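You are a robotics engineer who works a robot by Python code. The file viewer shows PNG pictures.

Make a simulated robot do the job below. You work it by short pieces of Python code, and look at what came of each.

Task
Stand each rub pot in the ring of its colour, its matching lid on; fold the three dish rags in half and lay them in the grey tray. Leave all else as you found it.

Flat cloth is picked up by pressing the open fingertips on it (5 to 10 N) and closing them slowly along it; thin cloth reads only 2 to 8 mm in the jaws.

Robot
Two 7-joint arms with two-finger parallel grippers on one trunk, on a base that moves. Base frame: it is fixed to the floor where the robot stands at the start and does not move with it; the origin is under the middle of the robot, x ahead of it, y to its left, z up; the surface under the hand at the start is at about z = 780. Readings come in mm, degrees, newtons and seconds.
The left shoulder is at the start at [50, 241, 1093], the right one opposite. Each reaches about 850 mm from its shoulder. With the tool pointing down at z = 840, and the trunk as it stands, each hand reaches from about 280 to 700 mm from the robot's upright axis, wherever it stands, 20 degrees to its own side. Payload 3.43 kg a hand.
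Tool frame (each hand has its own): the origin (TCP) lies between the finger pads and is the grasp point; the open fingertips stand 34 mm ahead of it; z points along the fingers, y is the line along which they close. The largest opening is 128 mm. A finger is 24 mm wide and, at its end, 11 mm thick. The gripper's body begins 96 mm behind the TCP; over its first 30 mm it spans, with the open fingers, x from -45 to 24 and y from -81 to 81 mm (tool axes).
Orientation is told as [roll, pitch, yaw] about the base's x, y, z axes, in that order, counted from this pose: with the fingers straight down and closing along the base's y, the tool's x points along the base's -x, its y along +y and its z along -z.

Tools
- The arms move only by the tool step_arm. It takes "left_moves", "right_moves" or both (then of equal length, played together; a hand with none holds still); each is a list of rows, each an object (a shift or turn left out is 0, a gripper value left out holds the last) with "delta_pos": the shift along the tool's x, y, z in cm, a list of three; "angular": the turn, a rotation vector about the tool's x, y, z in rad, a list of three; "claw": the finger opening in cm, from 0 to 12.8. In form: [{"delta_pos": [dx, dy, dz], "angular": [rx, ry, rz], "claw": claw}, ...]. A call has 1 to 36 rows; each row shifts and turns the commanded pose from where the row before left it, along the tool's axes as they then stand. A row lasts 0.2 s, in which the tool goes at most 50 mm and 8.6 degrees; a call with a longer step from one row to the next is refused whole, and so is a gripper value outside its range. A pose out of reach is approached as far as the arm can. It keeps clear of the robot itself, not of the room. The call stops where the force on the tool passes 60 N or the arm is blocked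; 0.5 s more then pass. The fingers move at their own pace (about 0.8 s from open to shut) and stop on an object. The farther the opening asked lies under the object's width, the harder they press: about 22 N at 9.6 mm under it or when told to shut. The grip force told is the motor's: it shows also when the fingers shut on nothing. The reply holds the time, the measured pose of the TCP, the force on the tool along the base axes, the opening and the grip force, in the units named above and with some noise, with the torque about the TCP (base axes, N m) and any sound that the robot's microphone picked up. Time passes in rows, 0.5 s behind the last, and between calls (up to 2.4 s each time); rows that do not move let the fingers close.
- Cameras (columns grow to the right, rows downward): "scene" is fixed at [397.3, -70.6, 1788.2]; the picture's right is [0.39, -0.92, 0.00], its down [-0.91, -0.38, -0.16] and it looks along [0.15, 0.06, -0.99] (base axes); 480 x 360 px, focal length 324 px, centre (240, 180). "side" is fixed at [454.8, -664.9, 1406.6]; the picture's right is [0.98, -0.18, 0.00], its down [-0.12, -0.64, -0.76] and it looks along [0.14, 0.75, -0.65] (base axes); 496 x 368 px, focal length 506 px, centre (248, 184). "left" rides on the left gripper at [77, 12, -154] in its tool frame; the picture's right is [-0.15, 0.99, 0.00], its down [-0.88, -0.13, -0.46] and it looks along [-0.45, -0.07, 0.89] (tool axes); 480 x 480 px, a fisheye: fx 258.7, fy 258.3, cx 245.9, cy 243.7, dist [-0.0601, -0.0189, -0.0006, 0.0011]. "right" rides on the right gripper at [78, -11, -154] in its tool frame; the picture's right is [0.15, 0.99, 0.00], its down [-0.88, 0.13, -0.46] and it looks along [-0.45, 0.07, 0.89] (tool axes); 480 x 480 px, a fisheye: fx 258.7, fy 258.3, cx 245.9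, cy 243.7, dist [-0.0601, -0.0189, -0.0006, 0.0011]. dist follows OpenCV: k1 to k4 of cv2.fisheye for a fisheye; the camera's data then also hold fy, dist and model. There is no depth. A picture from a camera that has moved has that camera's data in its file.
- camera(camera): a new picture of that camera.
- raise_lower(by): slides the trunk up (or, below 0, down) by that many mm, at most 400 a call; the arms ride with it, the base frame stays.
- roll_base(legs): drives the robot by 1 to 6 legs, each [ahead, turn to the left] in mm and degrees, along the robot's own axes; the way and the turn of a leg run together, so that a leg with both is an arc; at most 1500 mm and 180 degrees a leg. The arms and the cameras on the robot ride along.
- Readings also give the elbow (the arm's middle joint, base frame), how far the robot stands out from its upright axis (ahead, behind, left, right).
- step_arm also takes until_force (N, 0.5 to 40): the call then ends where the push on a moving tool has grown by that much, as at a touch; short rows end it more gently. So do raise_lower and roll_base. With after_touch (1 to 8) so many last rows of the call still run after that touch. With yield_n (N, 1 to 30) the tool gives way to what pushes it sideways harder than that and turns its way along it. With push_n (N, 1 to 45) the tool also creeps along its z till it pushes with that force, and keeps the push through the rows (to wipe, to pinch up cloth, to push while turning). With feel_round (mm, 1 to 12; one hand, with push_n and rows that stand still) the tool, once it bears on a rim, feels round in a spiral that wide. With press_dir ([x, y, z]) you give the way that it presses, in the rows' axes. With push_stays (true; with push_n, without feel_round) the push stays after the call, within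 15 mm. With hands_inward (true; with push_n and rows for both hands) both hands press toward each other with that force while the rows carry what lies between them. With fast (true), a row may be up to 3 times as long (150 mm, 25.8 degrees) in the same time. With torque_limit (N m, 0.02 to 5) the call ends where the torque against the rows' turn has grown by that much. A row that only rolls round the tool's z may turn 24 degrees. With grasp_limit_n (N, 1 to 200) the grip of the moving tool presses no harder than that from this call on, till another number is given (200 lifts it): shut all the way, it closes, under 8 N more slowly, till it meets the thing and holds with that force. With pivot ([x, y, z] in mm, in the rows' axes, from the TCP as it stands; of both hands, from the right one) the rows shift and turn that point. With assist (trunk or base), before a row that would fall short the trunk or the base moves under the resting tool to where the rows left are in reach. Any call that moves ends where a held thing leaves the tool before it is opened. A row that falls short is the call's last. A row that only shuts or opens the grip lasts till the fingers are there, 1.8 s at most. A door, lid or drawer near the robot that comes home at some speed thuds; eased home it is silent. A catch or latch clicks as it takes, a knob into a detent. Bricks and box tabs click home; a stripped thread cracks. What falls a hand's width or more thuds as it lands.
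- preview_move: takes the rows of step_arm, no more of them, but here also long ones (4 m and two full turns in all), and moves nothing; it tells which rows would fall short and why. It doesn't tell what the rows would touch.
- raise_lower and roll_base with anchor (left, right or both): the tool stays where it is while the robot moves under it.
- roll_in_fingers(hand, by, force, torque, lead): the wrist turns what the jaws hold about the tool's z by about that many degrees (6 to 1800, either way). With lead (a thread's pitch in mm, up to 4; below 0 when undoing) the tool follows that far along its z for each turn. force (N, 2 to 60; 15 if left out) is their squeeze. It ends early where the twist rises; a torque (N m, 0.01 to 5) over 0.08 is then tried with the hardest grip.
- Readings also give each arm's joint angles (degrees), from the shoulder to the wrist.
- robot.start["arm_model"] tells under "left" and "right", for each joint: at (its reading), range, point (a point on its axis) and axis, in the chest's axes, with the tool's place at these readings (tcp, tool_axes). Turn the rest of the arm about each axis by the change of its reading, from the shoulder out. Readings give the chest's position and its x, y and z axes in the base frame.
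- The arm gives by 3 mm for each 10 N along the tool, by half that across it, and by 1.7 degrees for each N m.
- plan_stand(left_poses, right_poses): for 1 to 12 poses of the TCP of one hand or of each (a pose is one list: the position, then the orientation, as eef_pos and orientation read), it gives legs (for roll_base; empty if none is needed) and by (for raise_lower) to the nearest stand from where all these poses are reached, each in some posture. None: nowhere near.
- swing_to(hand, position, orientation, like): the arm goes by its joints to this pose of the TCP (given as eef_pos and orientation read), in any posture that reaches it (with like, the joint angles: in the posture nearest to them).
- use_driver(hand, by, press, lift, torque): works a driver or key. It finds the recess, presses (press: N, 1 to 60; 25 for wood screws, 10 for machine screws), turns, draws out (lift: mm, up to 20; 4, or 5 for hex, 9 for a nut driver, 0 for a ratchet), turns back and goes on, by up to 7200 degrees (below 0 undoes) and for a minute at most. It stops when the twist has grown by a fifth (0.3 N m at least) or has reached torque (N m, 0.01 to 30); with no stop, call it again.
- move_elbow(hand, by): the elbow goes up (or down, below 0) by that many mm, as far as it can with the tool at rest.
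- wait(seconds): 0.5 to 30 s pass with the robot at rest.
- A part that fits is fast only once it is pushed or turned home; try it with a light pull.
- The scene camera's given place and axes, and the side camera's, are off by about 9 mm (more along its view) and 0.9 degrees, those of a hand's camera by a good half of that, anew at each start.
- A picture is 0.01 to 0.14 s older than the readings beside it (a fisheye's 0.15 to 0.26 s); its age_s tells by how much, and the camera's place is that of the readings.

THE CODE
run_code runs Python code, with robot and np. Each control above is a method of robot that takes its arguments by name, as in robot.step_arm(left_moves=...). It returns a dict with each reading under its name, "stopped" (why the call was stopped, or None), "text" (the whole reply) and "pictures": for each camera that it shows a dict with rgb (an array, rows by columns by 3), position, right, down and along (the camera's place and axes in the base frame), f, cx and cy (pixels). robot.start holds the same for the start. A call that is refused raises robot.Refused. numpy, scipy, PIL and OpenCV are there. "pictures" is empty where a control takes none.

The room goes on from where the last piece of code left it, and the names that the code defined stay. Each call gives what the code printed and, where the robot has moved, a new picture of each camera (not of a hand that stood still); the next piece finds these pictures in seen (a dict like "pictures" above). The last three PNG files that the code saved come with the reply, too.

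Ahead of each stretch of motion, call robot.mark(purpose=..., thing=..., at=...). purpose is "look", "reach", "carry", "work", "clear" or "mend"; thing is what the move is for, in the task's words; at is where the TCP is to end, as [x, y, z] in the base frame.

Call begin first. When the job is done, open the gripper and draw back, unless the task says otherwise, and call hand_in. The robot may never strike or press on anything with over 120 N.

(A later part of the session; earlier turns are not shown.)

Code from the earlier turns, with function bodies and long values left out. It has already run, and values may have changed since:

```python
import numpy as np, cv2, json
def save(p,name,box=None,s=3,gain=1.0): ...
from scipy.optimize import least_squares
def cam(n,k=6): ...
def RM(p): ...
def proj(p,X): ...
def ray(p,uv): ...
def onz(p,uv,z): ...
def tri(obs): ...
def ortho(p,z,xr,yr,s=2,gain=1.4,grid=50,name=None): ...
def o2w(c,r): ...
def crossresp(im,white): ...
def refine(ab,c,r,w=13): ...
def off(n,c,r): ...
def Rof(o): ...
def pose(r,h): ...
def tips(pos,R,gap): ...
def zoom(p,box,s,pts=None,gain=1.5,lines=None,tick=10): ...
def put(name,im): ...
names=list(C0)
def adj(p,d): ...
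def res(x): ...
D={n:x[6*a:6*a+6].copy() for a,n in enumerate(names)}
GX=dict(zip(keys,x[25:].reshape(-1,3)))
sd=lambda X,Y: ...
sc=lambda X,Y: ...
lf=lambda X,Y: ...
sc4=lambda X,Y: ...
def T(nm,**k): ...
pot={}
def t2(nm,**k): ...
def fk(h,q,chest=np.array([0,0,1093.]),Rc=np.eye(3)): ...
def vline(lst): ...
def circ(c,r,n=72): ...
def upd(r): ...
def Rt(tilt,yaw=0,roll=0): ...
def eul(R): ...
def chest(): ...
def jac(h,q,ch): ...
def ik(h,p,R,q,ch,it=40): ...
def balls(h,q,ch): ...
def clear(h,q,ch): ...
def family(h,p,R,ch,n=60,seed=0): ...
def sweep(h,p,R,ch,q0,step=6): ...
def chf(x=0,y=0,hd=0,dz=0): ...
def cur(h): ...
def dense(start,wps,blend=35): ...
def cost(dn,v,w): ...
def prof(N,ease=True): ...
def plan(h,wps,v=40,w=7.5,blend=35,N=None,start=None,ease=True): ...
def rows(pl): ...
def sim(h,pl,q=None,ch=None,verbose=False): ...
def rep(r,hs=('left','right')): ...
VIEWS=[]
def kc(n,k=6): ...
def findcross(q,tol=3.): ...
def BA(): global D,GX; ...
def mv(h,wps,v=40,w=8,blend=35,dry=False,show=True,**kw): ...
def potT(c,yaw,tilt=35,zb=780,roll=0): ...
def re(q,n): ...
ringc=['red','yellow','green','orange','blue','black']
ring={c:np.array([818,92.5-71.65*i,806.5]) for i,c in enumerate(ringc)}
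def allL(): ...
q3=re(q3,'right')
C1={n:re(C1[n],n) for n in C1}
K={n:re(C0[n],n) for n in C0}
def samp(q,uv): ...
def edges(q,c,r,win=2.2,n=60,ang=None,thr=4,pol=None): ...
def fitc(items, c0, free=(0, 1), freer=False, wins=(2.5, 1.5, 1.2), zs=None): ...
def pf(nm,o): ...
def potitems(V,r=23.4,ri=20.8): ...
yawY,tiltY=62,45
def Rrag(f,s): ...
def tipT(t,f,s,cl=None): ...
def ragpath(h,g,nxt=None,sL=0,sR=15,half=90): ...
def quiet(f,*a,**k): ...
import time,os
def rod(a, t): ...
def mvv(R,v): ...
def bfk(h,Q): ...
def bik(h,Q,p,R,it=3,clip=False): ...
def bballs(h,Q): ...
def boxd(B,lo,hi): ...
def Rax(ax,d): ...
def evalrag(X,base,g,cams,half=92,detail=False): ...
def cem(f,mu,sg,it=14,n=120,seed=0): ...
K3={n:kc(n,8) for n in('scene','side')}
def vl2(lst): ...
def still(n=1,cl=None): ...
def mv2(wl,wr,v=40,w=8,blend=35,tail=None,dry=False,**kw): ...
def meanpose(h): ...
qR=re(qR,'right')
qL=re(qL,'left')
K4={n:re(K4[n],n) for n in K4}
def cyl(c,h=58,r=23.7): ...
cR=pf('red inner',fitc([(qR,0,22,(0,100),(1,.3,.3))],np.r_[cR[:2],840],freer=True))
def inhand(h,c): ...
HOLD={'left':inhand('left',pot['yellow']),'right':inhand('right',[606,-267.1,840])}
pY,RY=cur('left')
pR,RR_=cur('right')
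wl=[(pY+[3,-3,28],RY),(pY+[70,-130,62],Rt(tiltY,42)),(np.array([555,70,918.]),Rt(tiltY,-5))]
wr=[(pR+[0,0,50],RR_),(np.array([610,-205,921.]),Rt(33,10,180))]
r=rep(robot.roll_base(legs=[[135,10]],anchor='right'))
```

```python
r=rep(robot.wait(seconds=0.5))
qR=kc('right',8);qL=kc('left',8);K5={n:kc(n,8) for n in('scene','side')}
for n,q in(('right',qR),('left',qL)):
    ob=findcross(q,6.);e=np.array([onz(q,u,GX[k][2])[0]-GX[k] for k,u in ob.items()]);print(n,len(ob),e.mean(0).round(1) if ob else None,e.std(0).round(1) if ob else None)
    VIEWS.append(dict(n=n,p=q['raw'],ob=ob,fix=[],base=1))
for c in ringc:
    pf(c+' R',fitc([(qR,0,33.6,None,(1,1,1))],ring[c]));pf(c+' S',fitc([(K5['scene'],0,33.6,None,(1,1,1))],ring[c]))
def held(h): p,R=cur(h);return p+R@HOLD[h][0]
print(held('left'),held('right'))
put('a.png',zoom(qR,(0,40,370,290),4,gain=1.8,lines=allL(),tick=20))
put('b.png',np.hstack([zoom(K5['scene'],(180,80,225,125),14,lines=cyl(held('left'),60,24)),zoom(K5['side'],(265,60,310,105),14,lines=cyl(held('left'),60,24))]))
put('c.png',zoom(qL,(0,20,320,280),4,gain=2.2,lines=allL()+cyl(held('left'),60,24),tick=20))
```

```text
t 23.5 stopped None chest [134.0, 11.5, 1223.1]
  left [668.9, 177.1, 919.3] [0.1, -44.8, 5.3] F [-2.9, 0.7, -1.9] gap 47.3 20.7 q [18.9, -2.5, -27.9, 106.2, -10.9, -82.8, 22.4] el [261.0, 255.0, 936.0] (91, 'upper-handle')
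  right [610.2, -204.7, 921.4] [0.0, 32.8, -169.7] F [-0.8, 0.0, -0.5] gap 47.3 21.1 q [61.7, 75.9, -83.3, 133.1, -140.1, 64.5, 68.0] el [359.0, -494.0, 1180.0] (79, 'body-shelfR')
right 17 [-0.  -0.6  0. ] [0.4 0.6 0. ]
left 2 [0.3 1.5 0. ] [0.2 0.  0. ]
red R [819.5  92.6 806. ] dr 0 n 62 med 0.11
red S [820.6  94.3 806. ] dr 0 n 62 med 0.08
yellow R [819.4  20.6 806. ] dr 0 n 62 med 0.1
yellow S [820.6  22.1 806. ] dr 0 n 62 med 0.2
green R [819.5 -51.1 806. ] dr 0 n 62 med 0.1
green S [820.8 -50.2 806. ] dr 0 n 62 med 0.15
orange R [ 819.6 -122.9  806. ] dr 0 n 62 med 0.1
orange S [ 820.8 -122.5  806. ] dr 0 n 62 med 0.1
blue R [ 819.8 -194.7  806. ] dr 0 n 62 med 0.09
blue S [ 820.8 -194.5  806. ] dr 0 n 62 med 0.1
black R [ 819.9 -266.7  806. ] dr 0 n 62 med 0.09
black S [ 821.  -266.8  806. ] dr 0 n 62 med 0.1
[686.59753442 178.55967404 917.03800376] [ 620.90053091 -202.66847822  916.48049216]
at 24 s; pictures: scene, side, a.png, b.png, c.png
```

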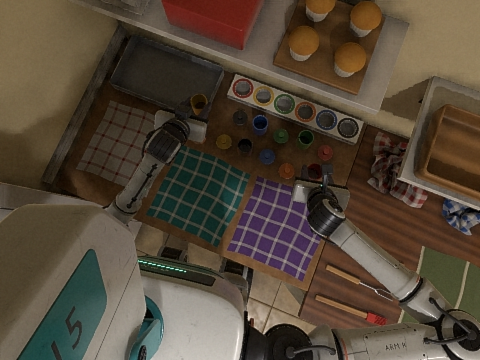

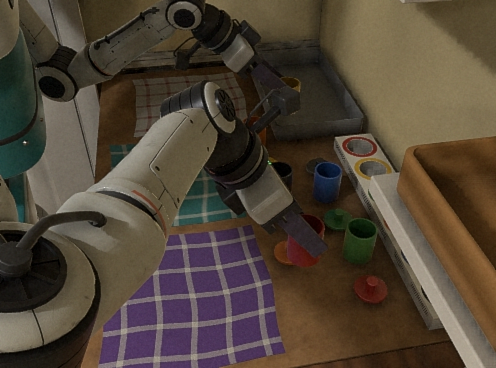

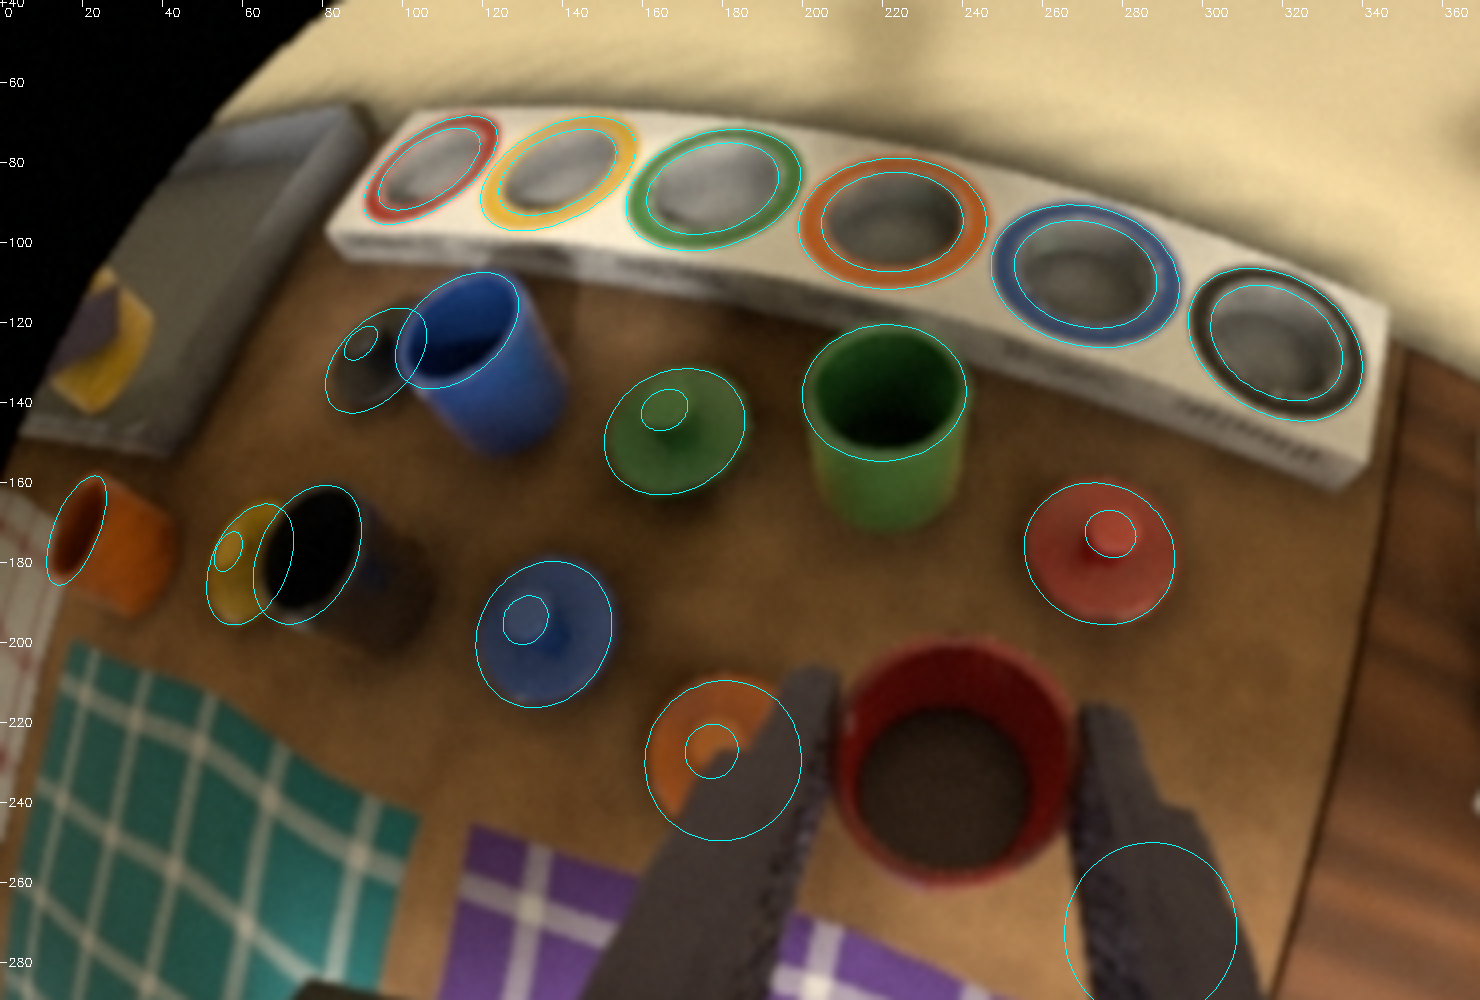

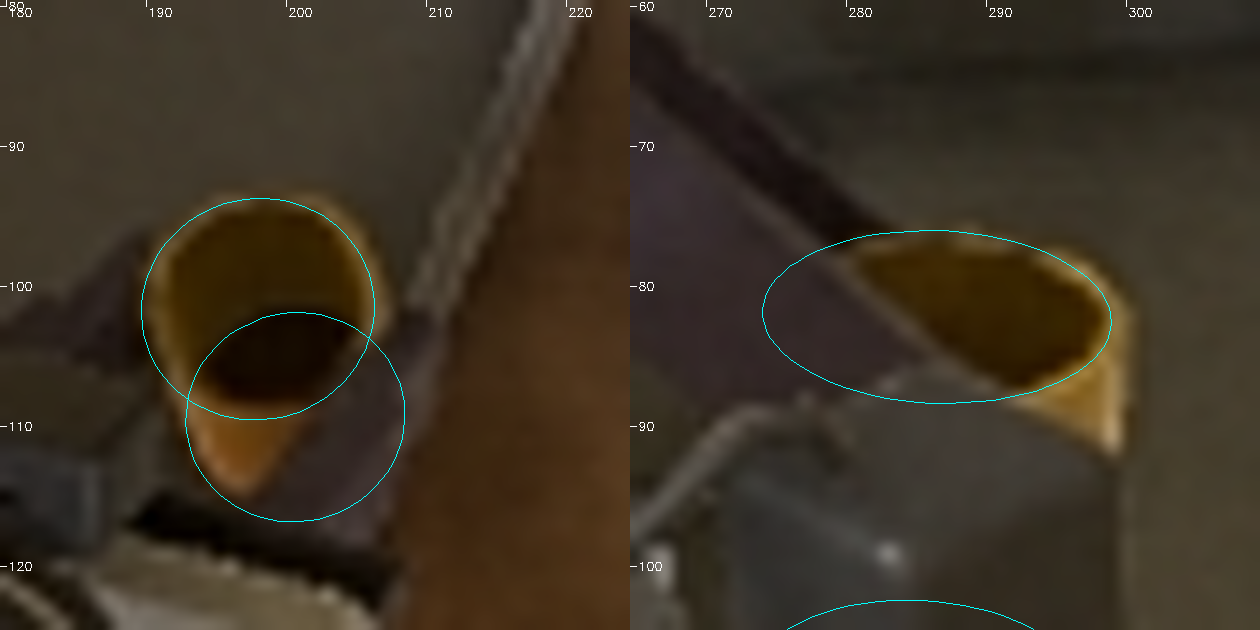

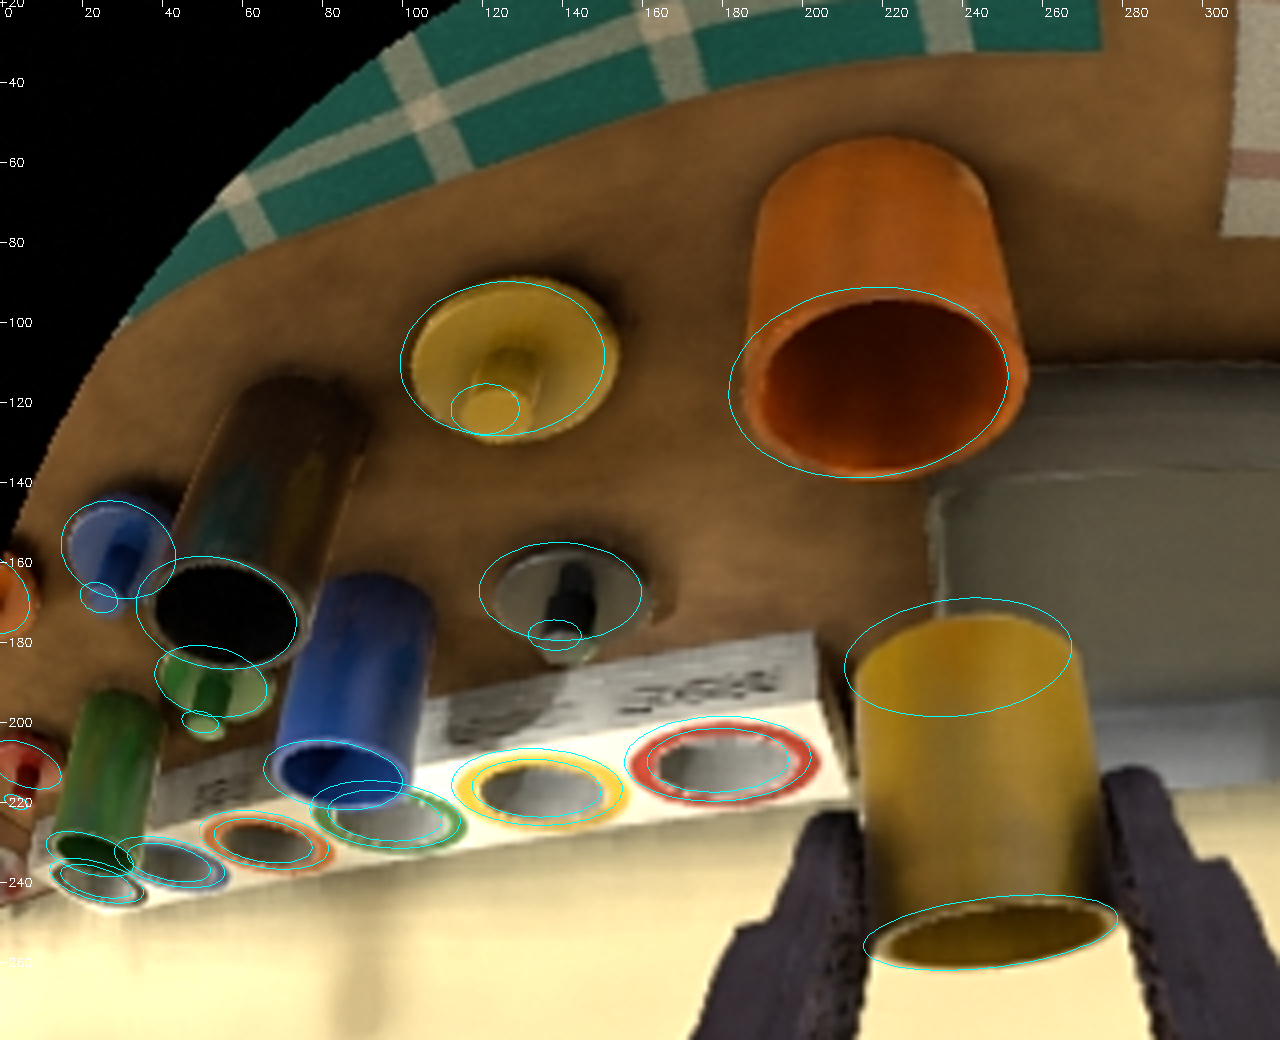

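```python
import scipy.sparse as sp
def BA(show=True):
    global D,GX
    ks=sorted(GX);ki={k:i for i,k in enumerate(ks)};nv=len(VIEWS);o=27+6*nv
    isr=np.array([k[0]=='r' for k in ks])
    pre=[(np.array([ki[k] for k in v['ob']],int),np.array(list(v['ob'].values())).reshape(-1,2)) for v in VIEWS]
    def res(x):
        r=[];X=x[o:].reshape(-1,3)
        for a,n in enumerate(names):
            s=1 if n in('scene','side') else .6;d=x[6*a:6*a+6];r+=[d[:3]/(np.array([5,5,8])*s),d[3:]/(np.radians(.55)*s)]
        rob=lambda e:e/(1+(e/3)**2)**.25
        for i,v in enumerate(VIEWS):
            a=names.index(v['n']);q=adj(v['p'],x[6*a:6*a+6]);e=x[27+6*i:33+6*i]
            lag=v.get('lag',1);r+=[e[:3]/(.6*lag if a>1 else .01),e[3:]/(np.radians(.08*lag) if a>1 else 1e-5)]
            if v['fix']:
                f=np.array([proj(q,Xf)[0]-uv for Xf,uv,s in v['fix']])
                if a>1: r+=[f.mean(0)/.5,(f[1]-f[0])/2.5]
                else: r.append(f.ravel()/1.2)
            q=adj(q,e)
            if len(pre[i][0]):r.append(rob(((proj(q,X[pre[i][0]])-pre[i][1])/(.25 if a<2 else .35)).ravel()))
        r.append((X[~isr,2]-x[24])/.6);r.append((X[isr,2]-x[25])/.15);r.append([(x[24]-781)/1.5,(x[25]-806)/5,x[26]])
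        return np.concatenate(r)
    x0=np.r_[np.concatenate([D[n] for n in names]),780.8,806,0,np.zeros(6*nv),np.array([GX[k] for k in ks]).ravel()]
    s=least_squares(res,x0,x_scale='jac',max_nfev=8);x=s.x
    old=np.array([GX[k] for k in ks]);D={n:x[6*a:6*a+6].copy() for a,n in enumerate(names)};GX=dict(zip(ks,x[o:].reshape(-1,3)))
    print('BA cost',round(s.cost),len(s.fun),'z',x[24:26].round(1),'shift',(x[o:].reshape(-1,3)-old).mean(0).round(2))
    for n in names:print(' ',n,D[n][:3].round(1),np.degrees(D[n][3:]).round(2))
    for i,v in enumerate(VIEWS):
        if v['n'] in('left','right') and show:print('   ',i,v['n'],len(v['ob']),(x[27+6*i:30+6*i]@RM(v['p'])).round(1),np.degrees(x[30+6*i:33+6*i]).round(2))
def addrings(v,which=range(6)):
    q=adj(v['p'],D[v['n']])
    for i in which:
        c,dr,n,med=fitc([(q,0,33.6,None,(1,1,1))],ring[ringc[i]],freer=True)
        if n>45 and med<.25 and abs(dr)<1.2: v['ob'][('r',i,0)]=proj(q,c)[0]
for i in range(6): GX[('r',i,0)]=ring[ringc[i]].copy()
for i,v in enumerate(VIEWS):print(i,v['n'],end='; ')
VIEWS[6]['lag']=2;VIEWS[7]['lag']=2
addrings(VIEWS[0]);addrings(VIEWS[1],[0,1]);addrings(VIEWS[6],[0,1,2,3]);addrings(VIEWS[8]);addrings(VIEWS[9],[1,2,3,4,5]);addrings(VIEWS[11]);addrings(VIEWS[12],[0,1,3])
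t0=time.time();BA();print(time.time()-t0)
for i in range(6):print(GX[('r',i,0)].round(1))
```

```text
0 scene; 1 side; 2 left; 3 right; 4 scene; 5 side; 6 left; 7 right; 8 right; 9 right; 10 left; 11 right; 12 left; BA cost 164 1302 z [780.9 807.5] shift [0.03 0.   0.5 ]
  scene [  6.5   2.3 -16.1] [-0.36 -0.36  0.9 ]
  side [3.9 3.2 4.5] [-0.15 -0.27 -0.12]
  left [-0.1 -6.6 -4.3] [-0.35 -0.07  0.5 ]
  right [ 6.4 -0.1 -9.8] [-0.1   0.01  0.05]
    2 left 71 [ 0.2  0.5 -0.4] [-0.    0.06  0.01]
    3 right 29 [ 0.1  0.1 -0.1] [-0.04 -0.02  0.01]
    6 left 75 [0.2 0.7 0.3] [-0.02  0.02  0.04]
    7 right 55 [0.2 0.7 1.1] [-0.15 -0.03  0.  ]
    8 right 18 [-0.1 -0.   0. ] [0.01 0.02 0.04]
    9 right 11 [-0.1  0.1  0.1] [ 0.01  0.01 -0.03]
    10 left 19 [-0.5 -0.3  0.1] [-0.05 -0.01  0.03]
    11 right 23 [-0.1  0.1  0.1] [ 0.02 -0.02 -0.02]
    12 left 5 [ 0.  -0.5 -0.1] [ 0.02 -0.03 -0.01]
6.054126501083374
[819.9  94.  807.5]
[819.9  21.9 807.5]
[820.  -50.2 807.5]
[ 820.2 -122.3  807.5]
[ 820.1 -194.3  807.5]
[ 820.3 -266.4  807.5]
at 24 s; pictures: none, as the robot has not moved
```

```python
def reall():
    global K,C1,K3,K5,q3,qR,qL
    for d in(K,C1,K3,K4,K5):
        for n in d:d[n]=re(d[n],n)
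    q3=re(q3,'right');qR=re(qR,'right');qL=re(qL,'left')
reall()
for i,c in enumerate(ringc): ring[c]=GX[('r',i,0)].copy()
o=fitc([(q,0,21.5,None,(1,.5,.2)) for q in(qL,K['left'],C1['left'],K['side'],K3['scene'])],[620.8,169,839.5],free=(0,1,2),freer=True,wins=(2,1.3,1));pf('orange inner',o)
c=o[0]
put('a.png',np.hstack([zoom(qL,(175,45,270,150),8,gain=2.4,lines=[circ(c,21.5+o[1]),circ(c,24),circ(np.r_[c[:2],780.5],24)]),zoom(qL,(85,75,180,180),8,gain=2.4)]))
o=fitc([(q,0,21.5,None,(.3,1,.3)) for q in(qR,q3,K['side'],K3['scene'])],[730,-151.5,839.5],free=(0,1,2),freer=True,wins=(2,1.3,1));pf('green inner',o)
o=fitc([(q,0,21.5,None,(.2,.5,1)) for q in(qR,qL,K['side'],K3['scene'],C1['left'])],[721.5,-3.5,839.5],free=(0,1,2),freer=True,wins=(2,1.3,1));pf('blue inner',o)
o=fitc([(q,0,21.5,None,(1,1,1)) for q in(qR,qL,K['side'],K3['scene'],C1['left'])],[636.5,13.5,839.5],free=(0,1,2),freer=True,wins=(2,1.3,1));pf('black inner',o)
hy=held('left')
for nm,V in(('scene',[K5['scene']]),('scene+left',[K5['scene'],qL]),('left',[qL])):
    pf('held yellow '+nm,fitc([(q,0,21.7,None,(1,1,.3)) for q in V],hy+[1.5,0,0],free=(0,1,2) if len(V)>1 else(0,1),wins=(2,1.3,1)))
print('model',hy)
put('b.png',zoom(qL,(140,180,220,235),14,gain=1.3,lines=[circ(ring['red'],r) for r in(26,)]))
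put('c.png',zoom(qR,(185,70,345,155),9,gain=1.7,lines=[circ(ring[c]+[0,0,dz],r) for c in('orange','blue') for r,dz in((26,0),(26,-22))]))
```

```text
orange inner [619.9 168.1 839.6] dr -0.99 n 265 med 0.19
green inner [ 730.5 -152.   839.3] dr -0.98 n 244 med 0.19
blue inner [722.2  -4.1 839.2] dr -1.21 n 299 med 0.13
black inner [637.5  13.6 839.5] dr -0.69 n 289 med 0.27
held yellow scene [687.5 178.1 917. ] dr 0 n 61 med 0.2
held yellow scene+left [687.2 178.3 917.8] dr 0 n 105 med 0.23
held yellow left [690.9 179.1 917. ] dr 0 n 59 med 0.36
model [686.59753442 178.55967404 917.03800376]
at 24 s; pictures: a.png, b.png, c.png
```

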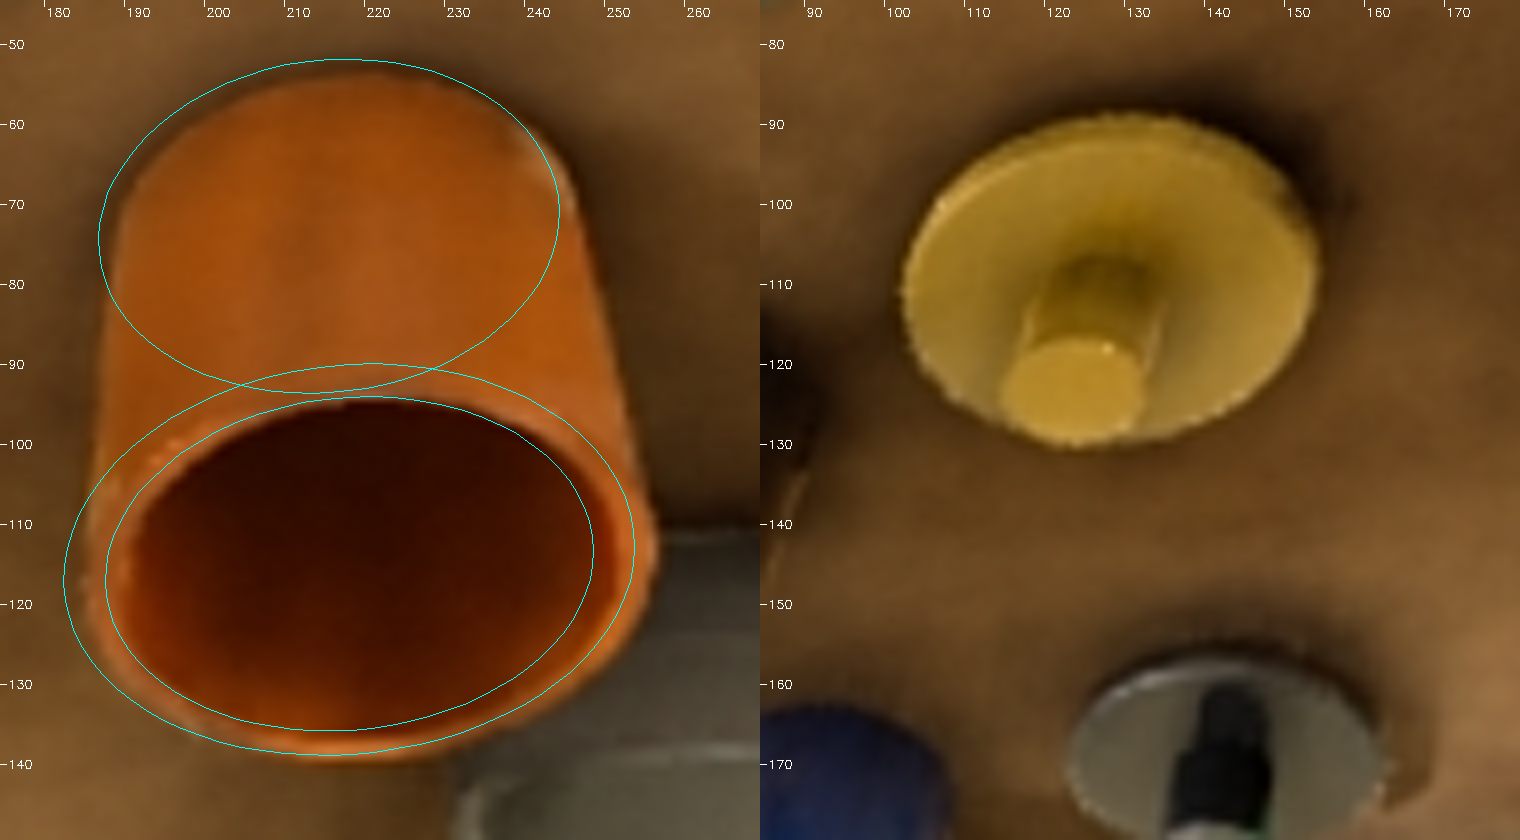

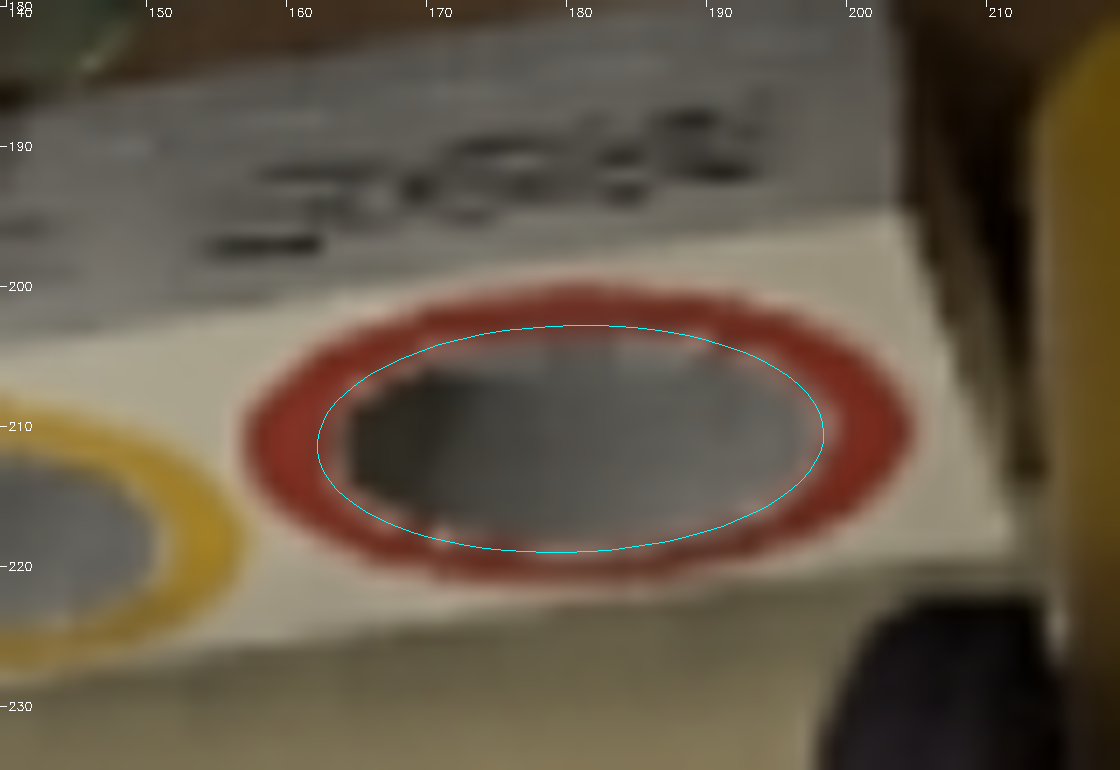

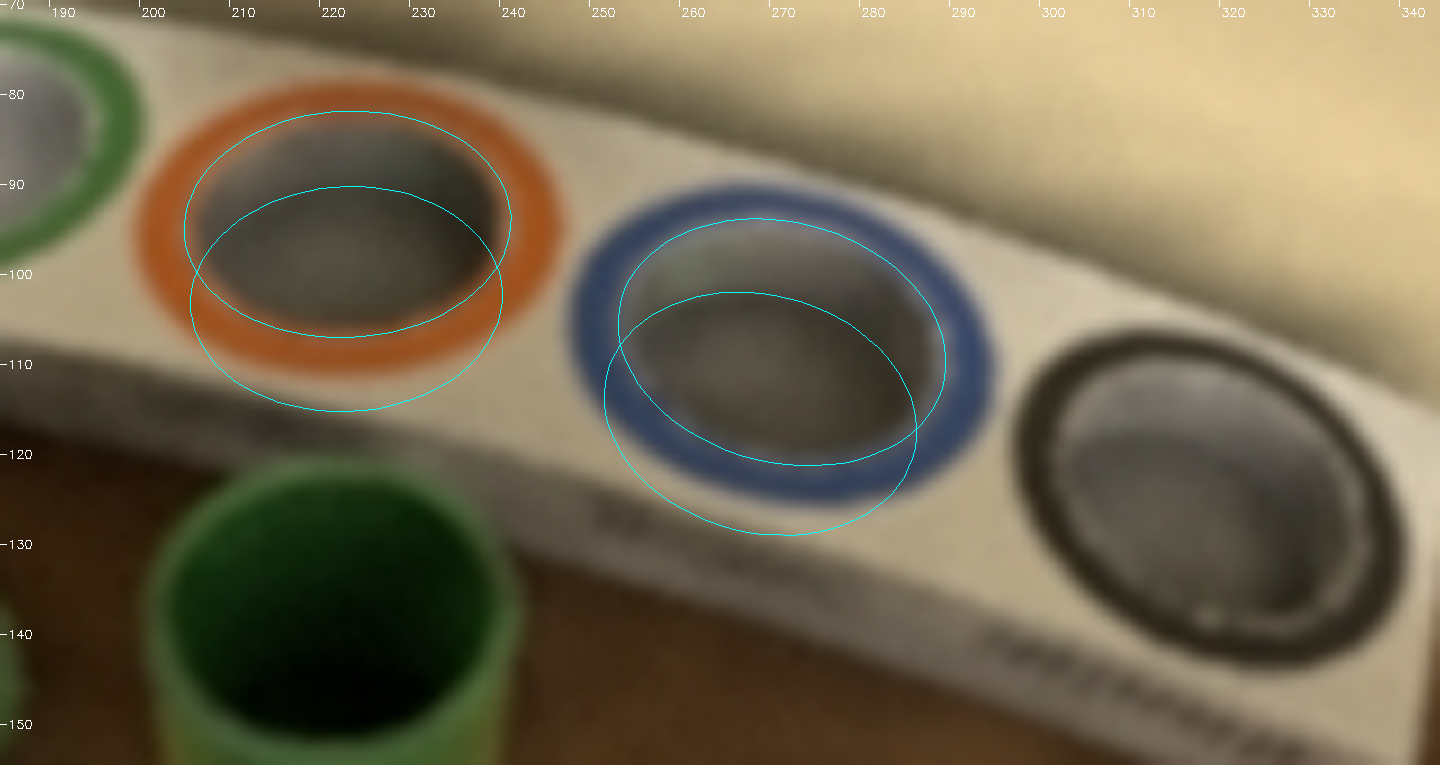

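```python
PH=59.2
pot['orange']=np.array([620.2,168.8,839.6]);pot['green']=np.array([730.5,-152,839.5]);pot['blue']=np.array([722.2,-4.1,839.5]);pot['black']=np.array([637.5,13.6,839.5])
HOLD['left']=(inhand('left',[687.4,178.4,917.0])[0],HOLD['left'][1])
def hold_to(h,c,R): return np.array(c,float)-R@HOLD[h][0]
Rp=Rt(tiltY,-8);tg=hold_to('left',np.r_[ring['yellow'][:2],807.5+9+PH],Rp)
wl=[(tg+[-22,22,28],Rp),(tg,Rp)]
mv('left',wl,v=30,dry=True)
def mv(h,wps,v=40,w=8,blend=35,dry=False,head=[],tail=[],**kw):
    pl=plan(h,wps,v,w,blend)
    if dry: return sim(h,pl)
    r=robot.step_arm(**{h+'_moves':head+rows(pl)+tail},**kw);rep(r,(h,))
    print('  aim',np.round(wps[-1][0],1),'err',(np.array(r[h+'_eef_pos'])-wps[-1][0]).round(1));return r
robot.mark(purpose='carry',thing='yellow rub pot',at=list(tg-[0,0,32]))
r=mv('left',wl,v=30,tail=still(2))
qL=kc('left',8);K6={n:kc(n,8) for n in('scene','side')};qR=kc('right',8)
hy=held('left');Ls=cyl(hy,PH,24)+[circ(ring['yellow'],33.6),circ(ring['yellow'],25)]
put('a.png',zoom(qL,(170,120,320,280),7,gain=1.8,lines=Ls))
put('b.png',np.hstack([zoom(K6['side'],(345,125,400,190),12,lines=Ls),zoom(K6['scene'],(240,60,295,125),12,lines=Ls)]))
put('c.png',zoom(qR,(80,30,180,110),10,lines=Ls))
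```

```text
sim left 10 rows; clear (89, 'box-back') err 0.0 jmargin 3 end q [ 43. -20. -32.  52.  -8. -55.  23.] elbow [ 368.  182. 1024.]
t 26.7 stopped None chest [134.0, 11.4, 1222.6]
  left [801.1, 23.9, 877.8] [0.2, -45.2, -8.1] F [-2.0, 0.8, -0.3] gap 47.3 20.8 q [51.5, -10.9, -54.9, 52.0, 8.8, -55.3, 38.3] el [394.0, 226.0, 1044.0] (90, 'box-back')
  NOTE ["left joints allow a turn about the tool's z of: [260.0, -30.0]"]
  aim [801.6  24.9 877.9] err [-0.5 -1.  -0.1]
at 27 s; pictures: scene, left, side, a.png, b.png, c.png
```

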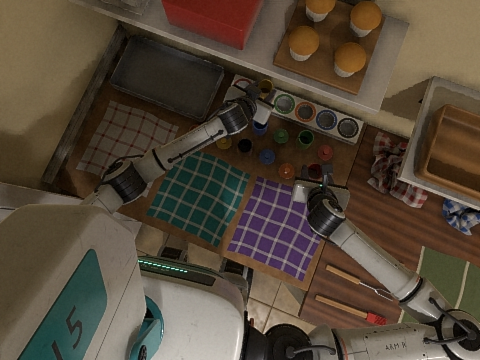

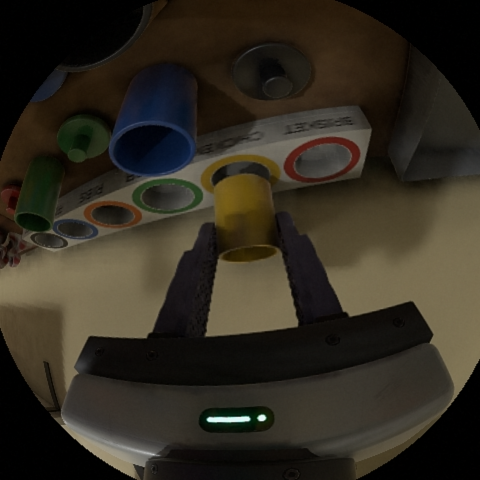

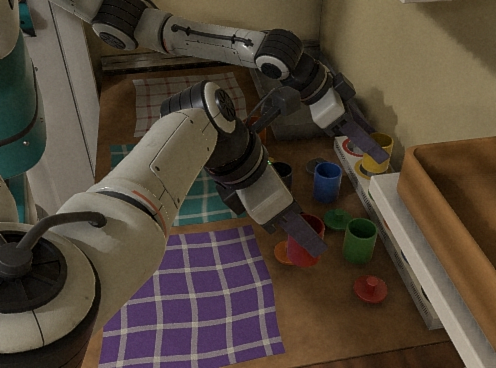

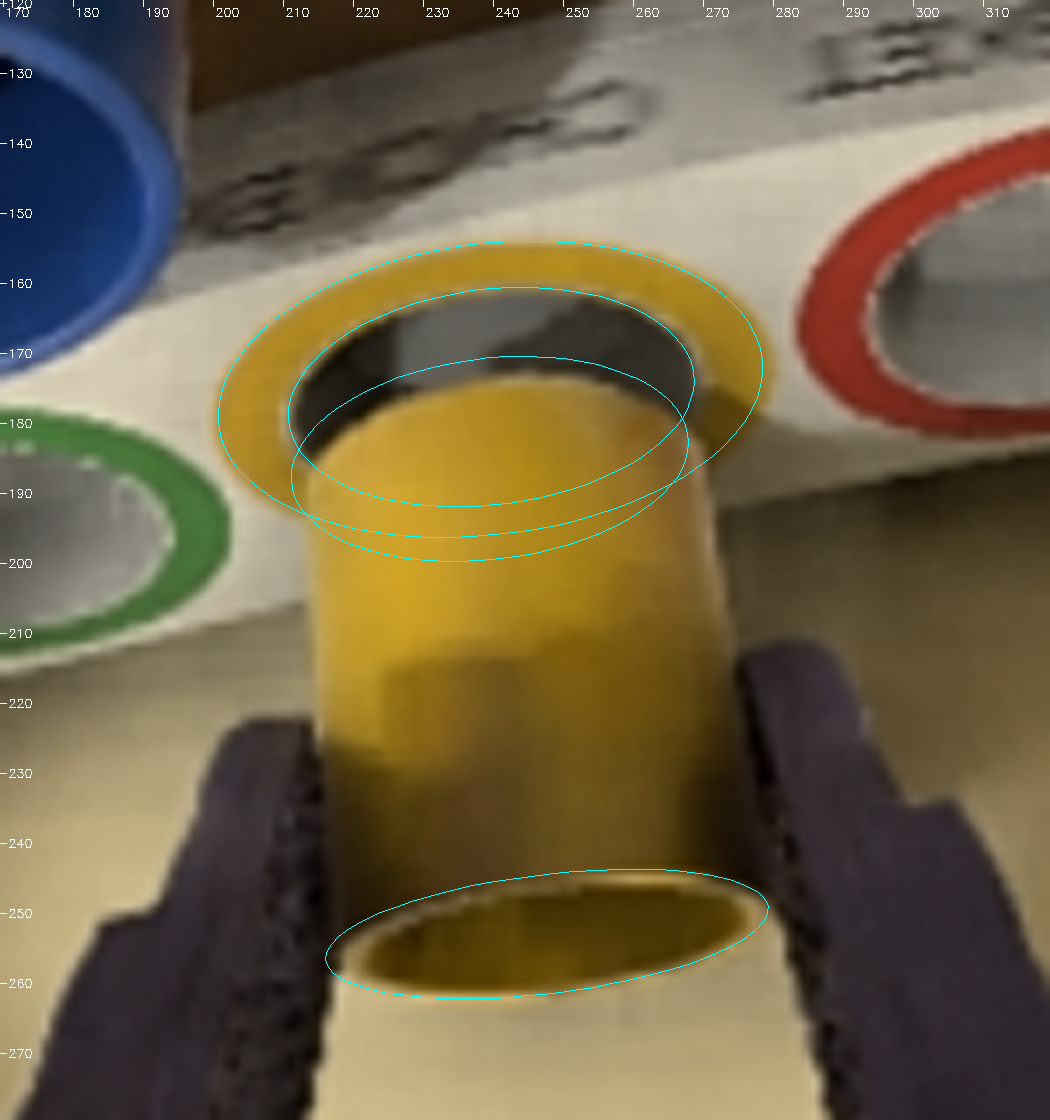

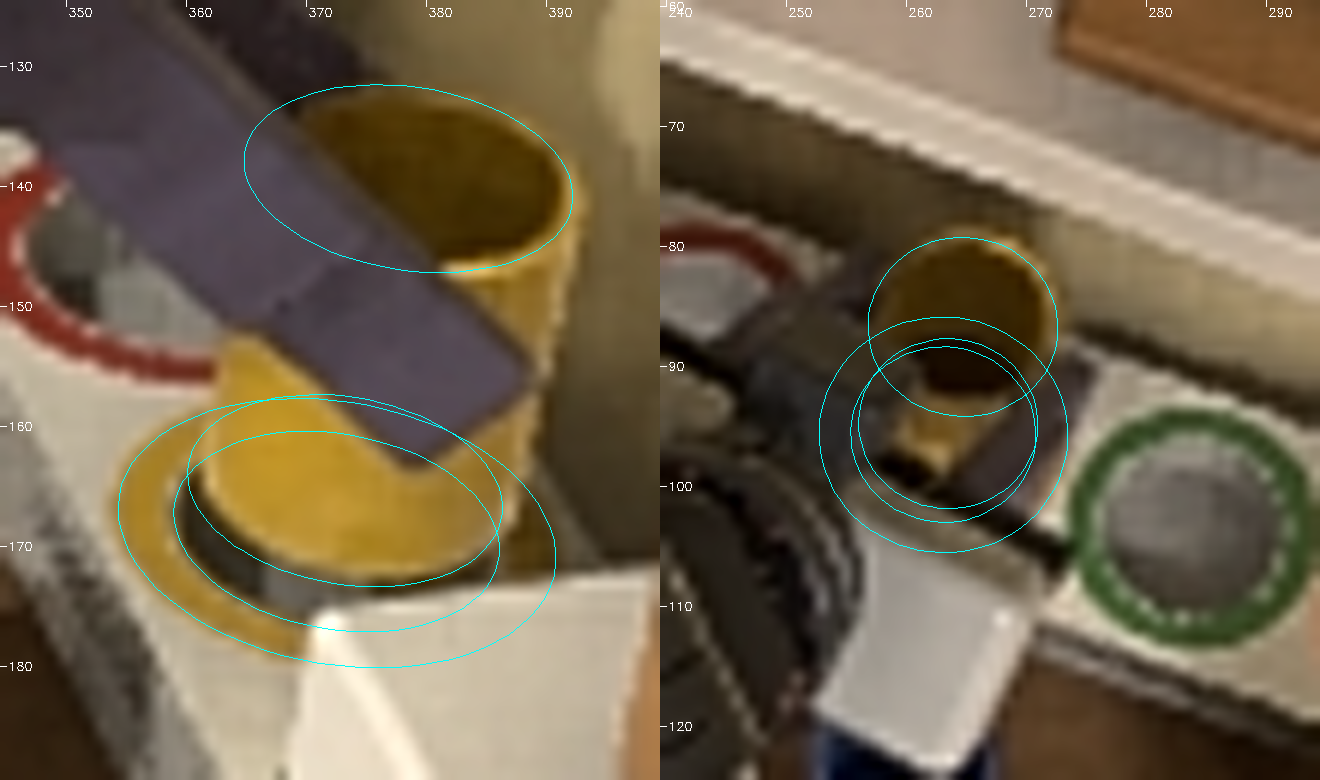

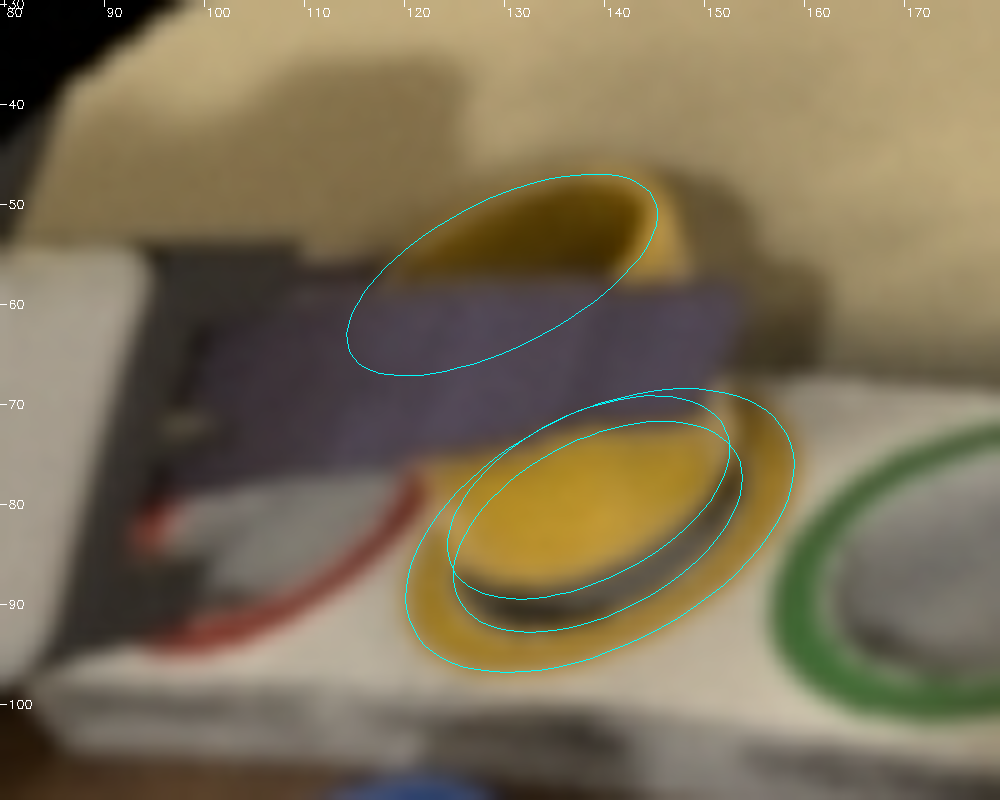

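```python
Ls=[circ(ring[c]+[0,0,dz],25.3) for c in('green','orange','blue','black') for dz in(-18,-24)]
put('a.png',np.vstack([zoom(qR,(150,65,345,150),8,gain=1.7),zoom(qR,(150,65,345,150),8,gain=1.7,lines=Ls)]))
Ls=[circ(ring[c]+[0,0,dz],25.3) for c in('red',) for dz in(0,-18,-24)]
put('b.png',np.vstack([zoom(qL,(275,125,375,190),10,gain=1.7),zoom(qL,(275,125,375,190),10,gain=1.7,lines=Ls)]))
```

```text
at 27 s; pictures: a.png, b.png
```

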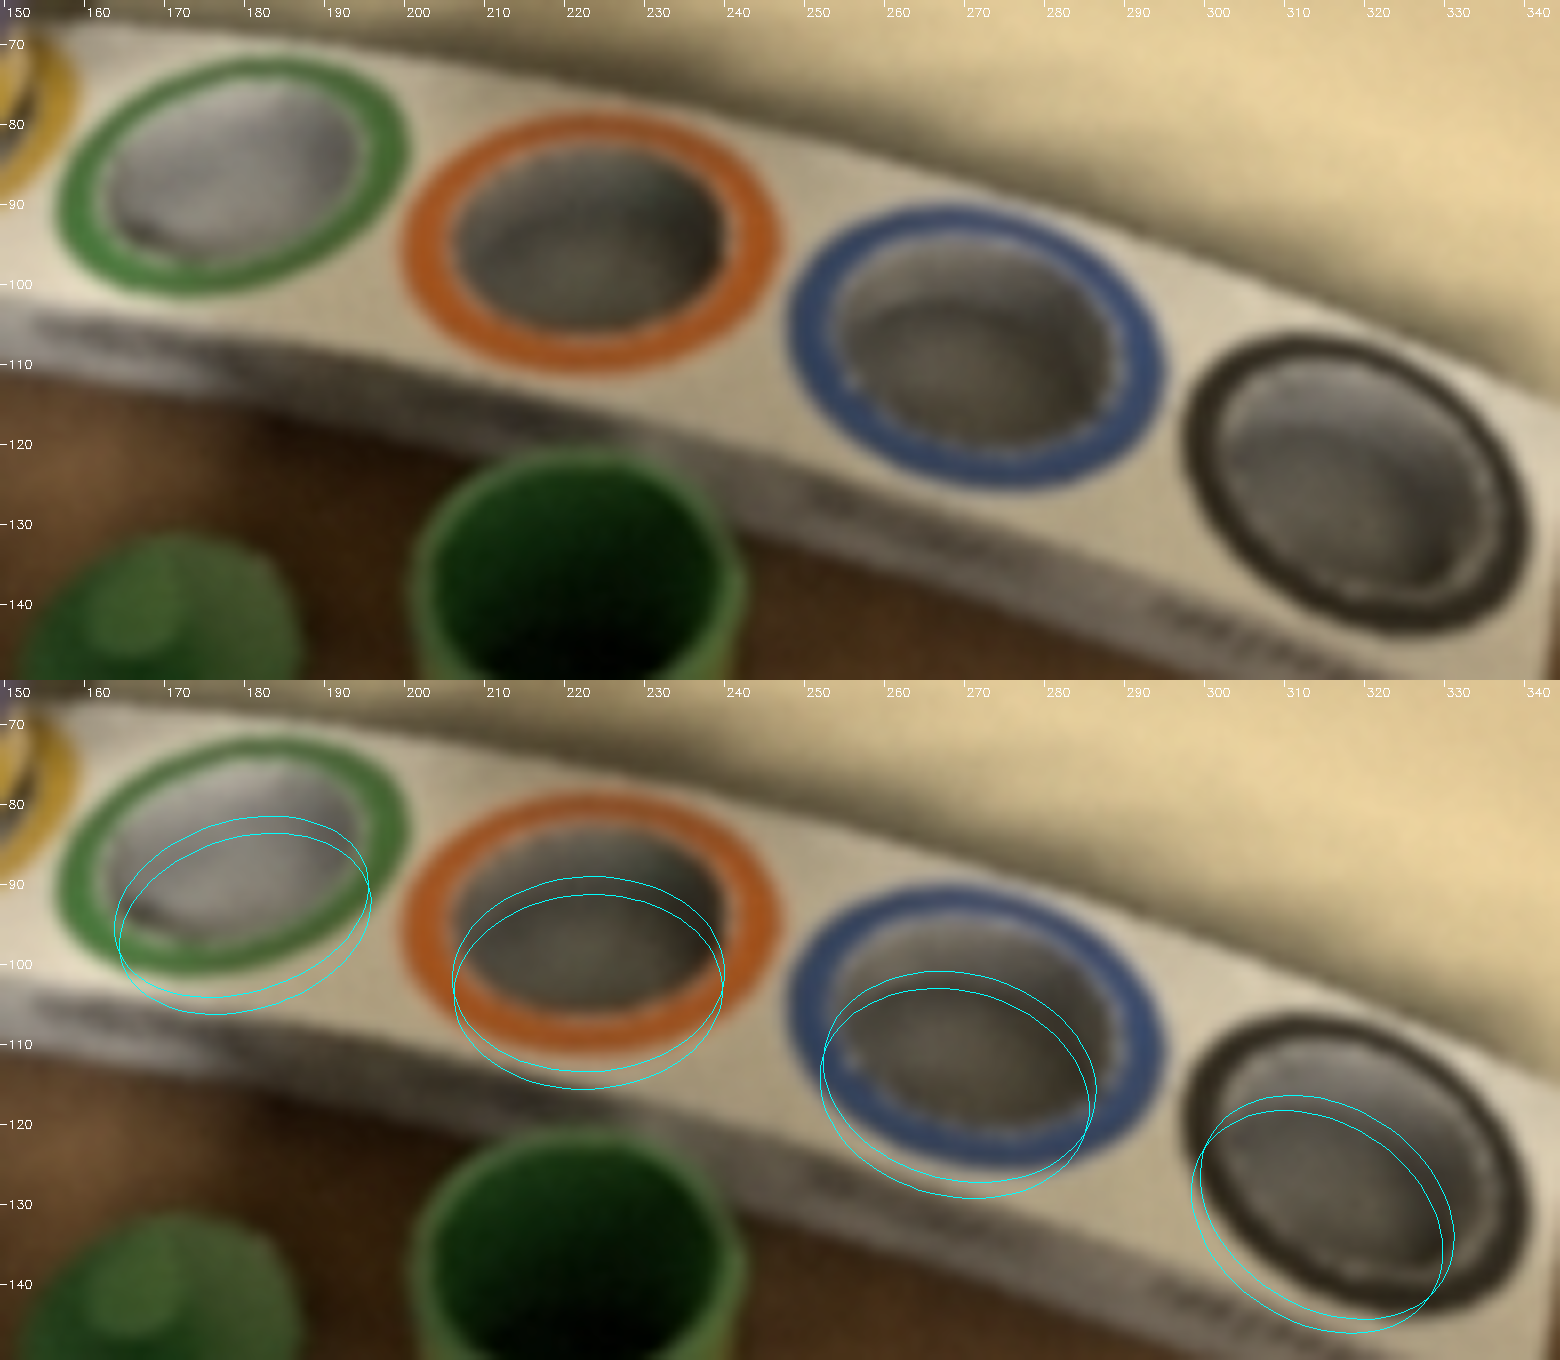

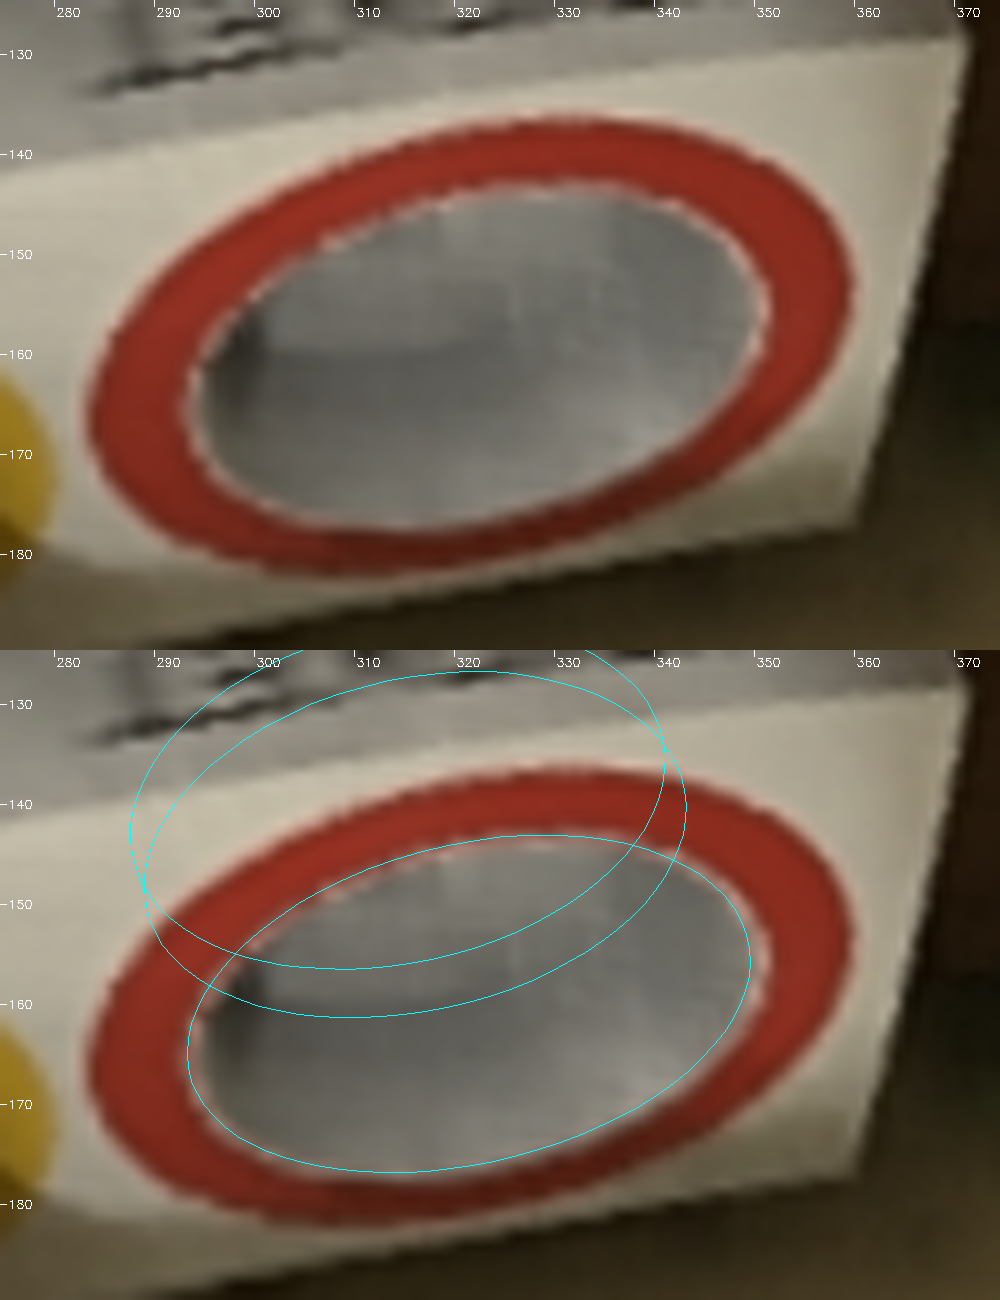

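```python
def lin(h,steps,cl=None):
    R=cur(h)[1];return [dict(delta_pos=[float(x) for x in R.T@np.array(s,float)/10],angular=[0,0,0],**({} if cl is None else {'claw':cl/10})) for s in steps]
def down(h,dxy,zs,f=6,**kw):
    st=[[dxy[0]/2*(i<2),dxy[1]/2*(i<2),-z] for i,z in enumerate(zs)]
    p0=cur(h)[0];r=rep(robot.step_arm(**{h+'_moves':lin(h,st)},until_force=f,**kw),(h,));print('  moved',(cur(h)[0]-p0).round(1),'held',held(h).round(1));return r
r=down('left',(-1.4,0.6),[2.5,3,2.5,2,3,4.5,4.5,3,2,1.5,1.5,1.5,1.5,1.5])
```

```text
t 29.9 stopped stopped in row 14 (left hand): the force on the tool changed by as much as was asked; the commanded pose now lies on the row's line, as far along as the tool got chest [133.9, 11.4, 1222.6]
  left [800.1, 24.7, 850.0] [0.1, -45.2, -8.1] F [-0.9, 1.1, 0.5] gap 47.3 20.0 q [50.1, -11.8, -55.3, 47.8, 7.1, -50.8, 39.0] el [389.0, 220.0, 1039.0] (91, 'box-back')
  NOTE ["left joints allow a turn about the tool's z of: [260.0, -20.0]", "stopped in row 14 (left hand): the force on the tool changed by as much as was asked; the commanded pose now lies on the row's line, as far along as the tool got"]
  moved [ -1.    0.8 -27.8] held [818.4  21.7 847.8]
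at 30 s; pictures: scene, left, side
```

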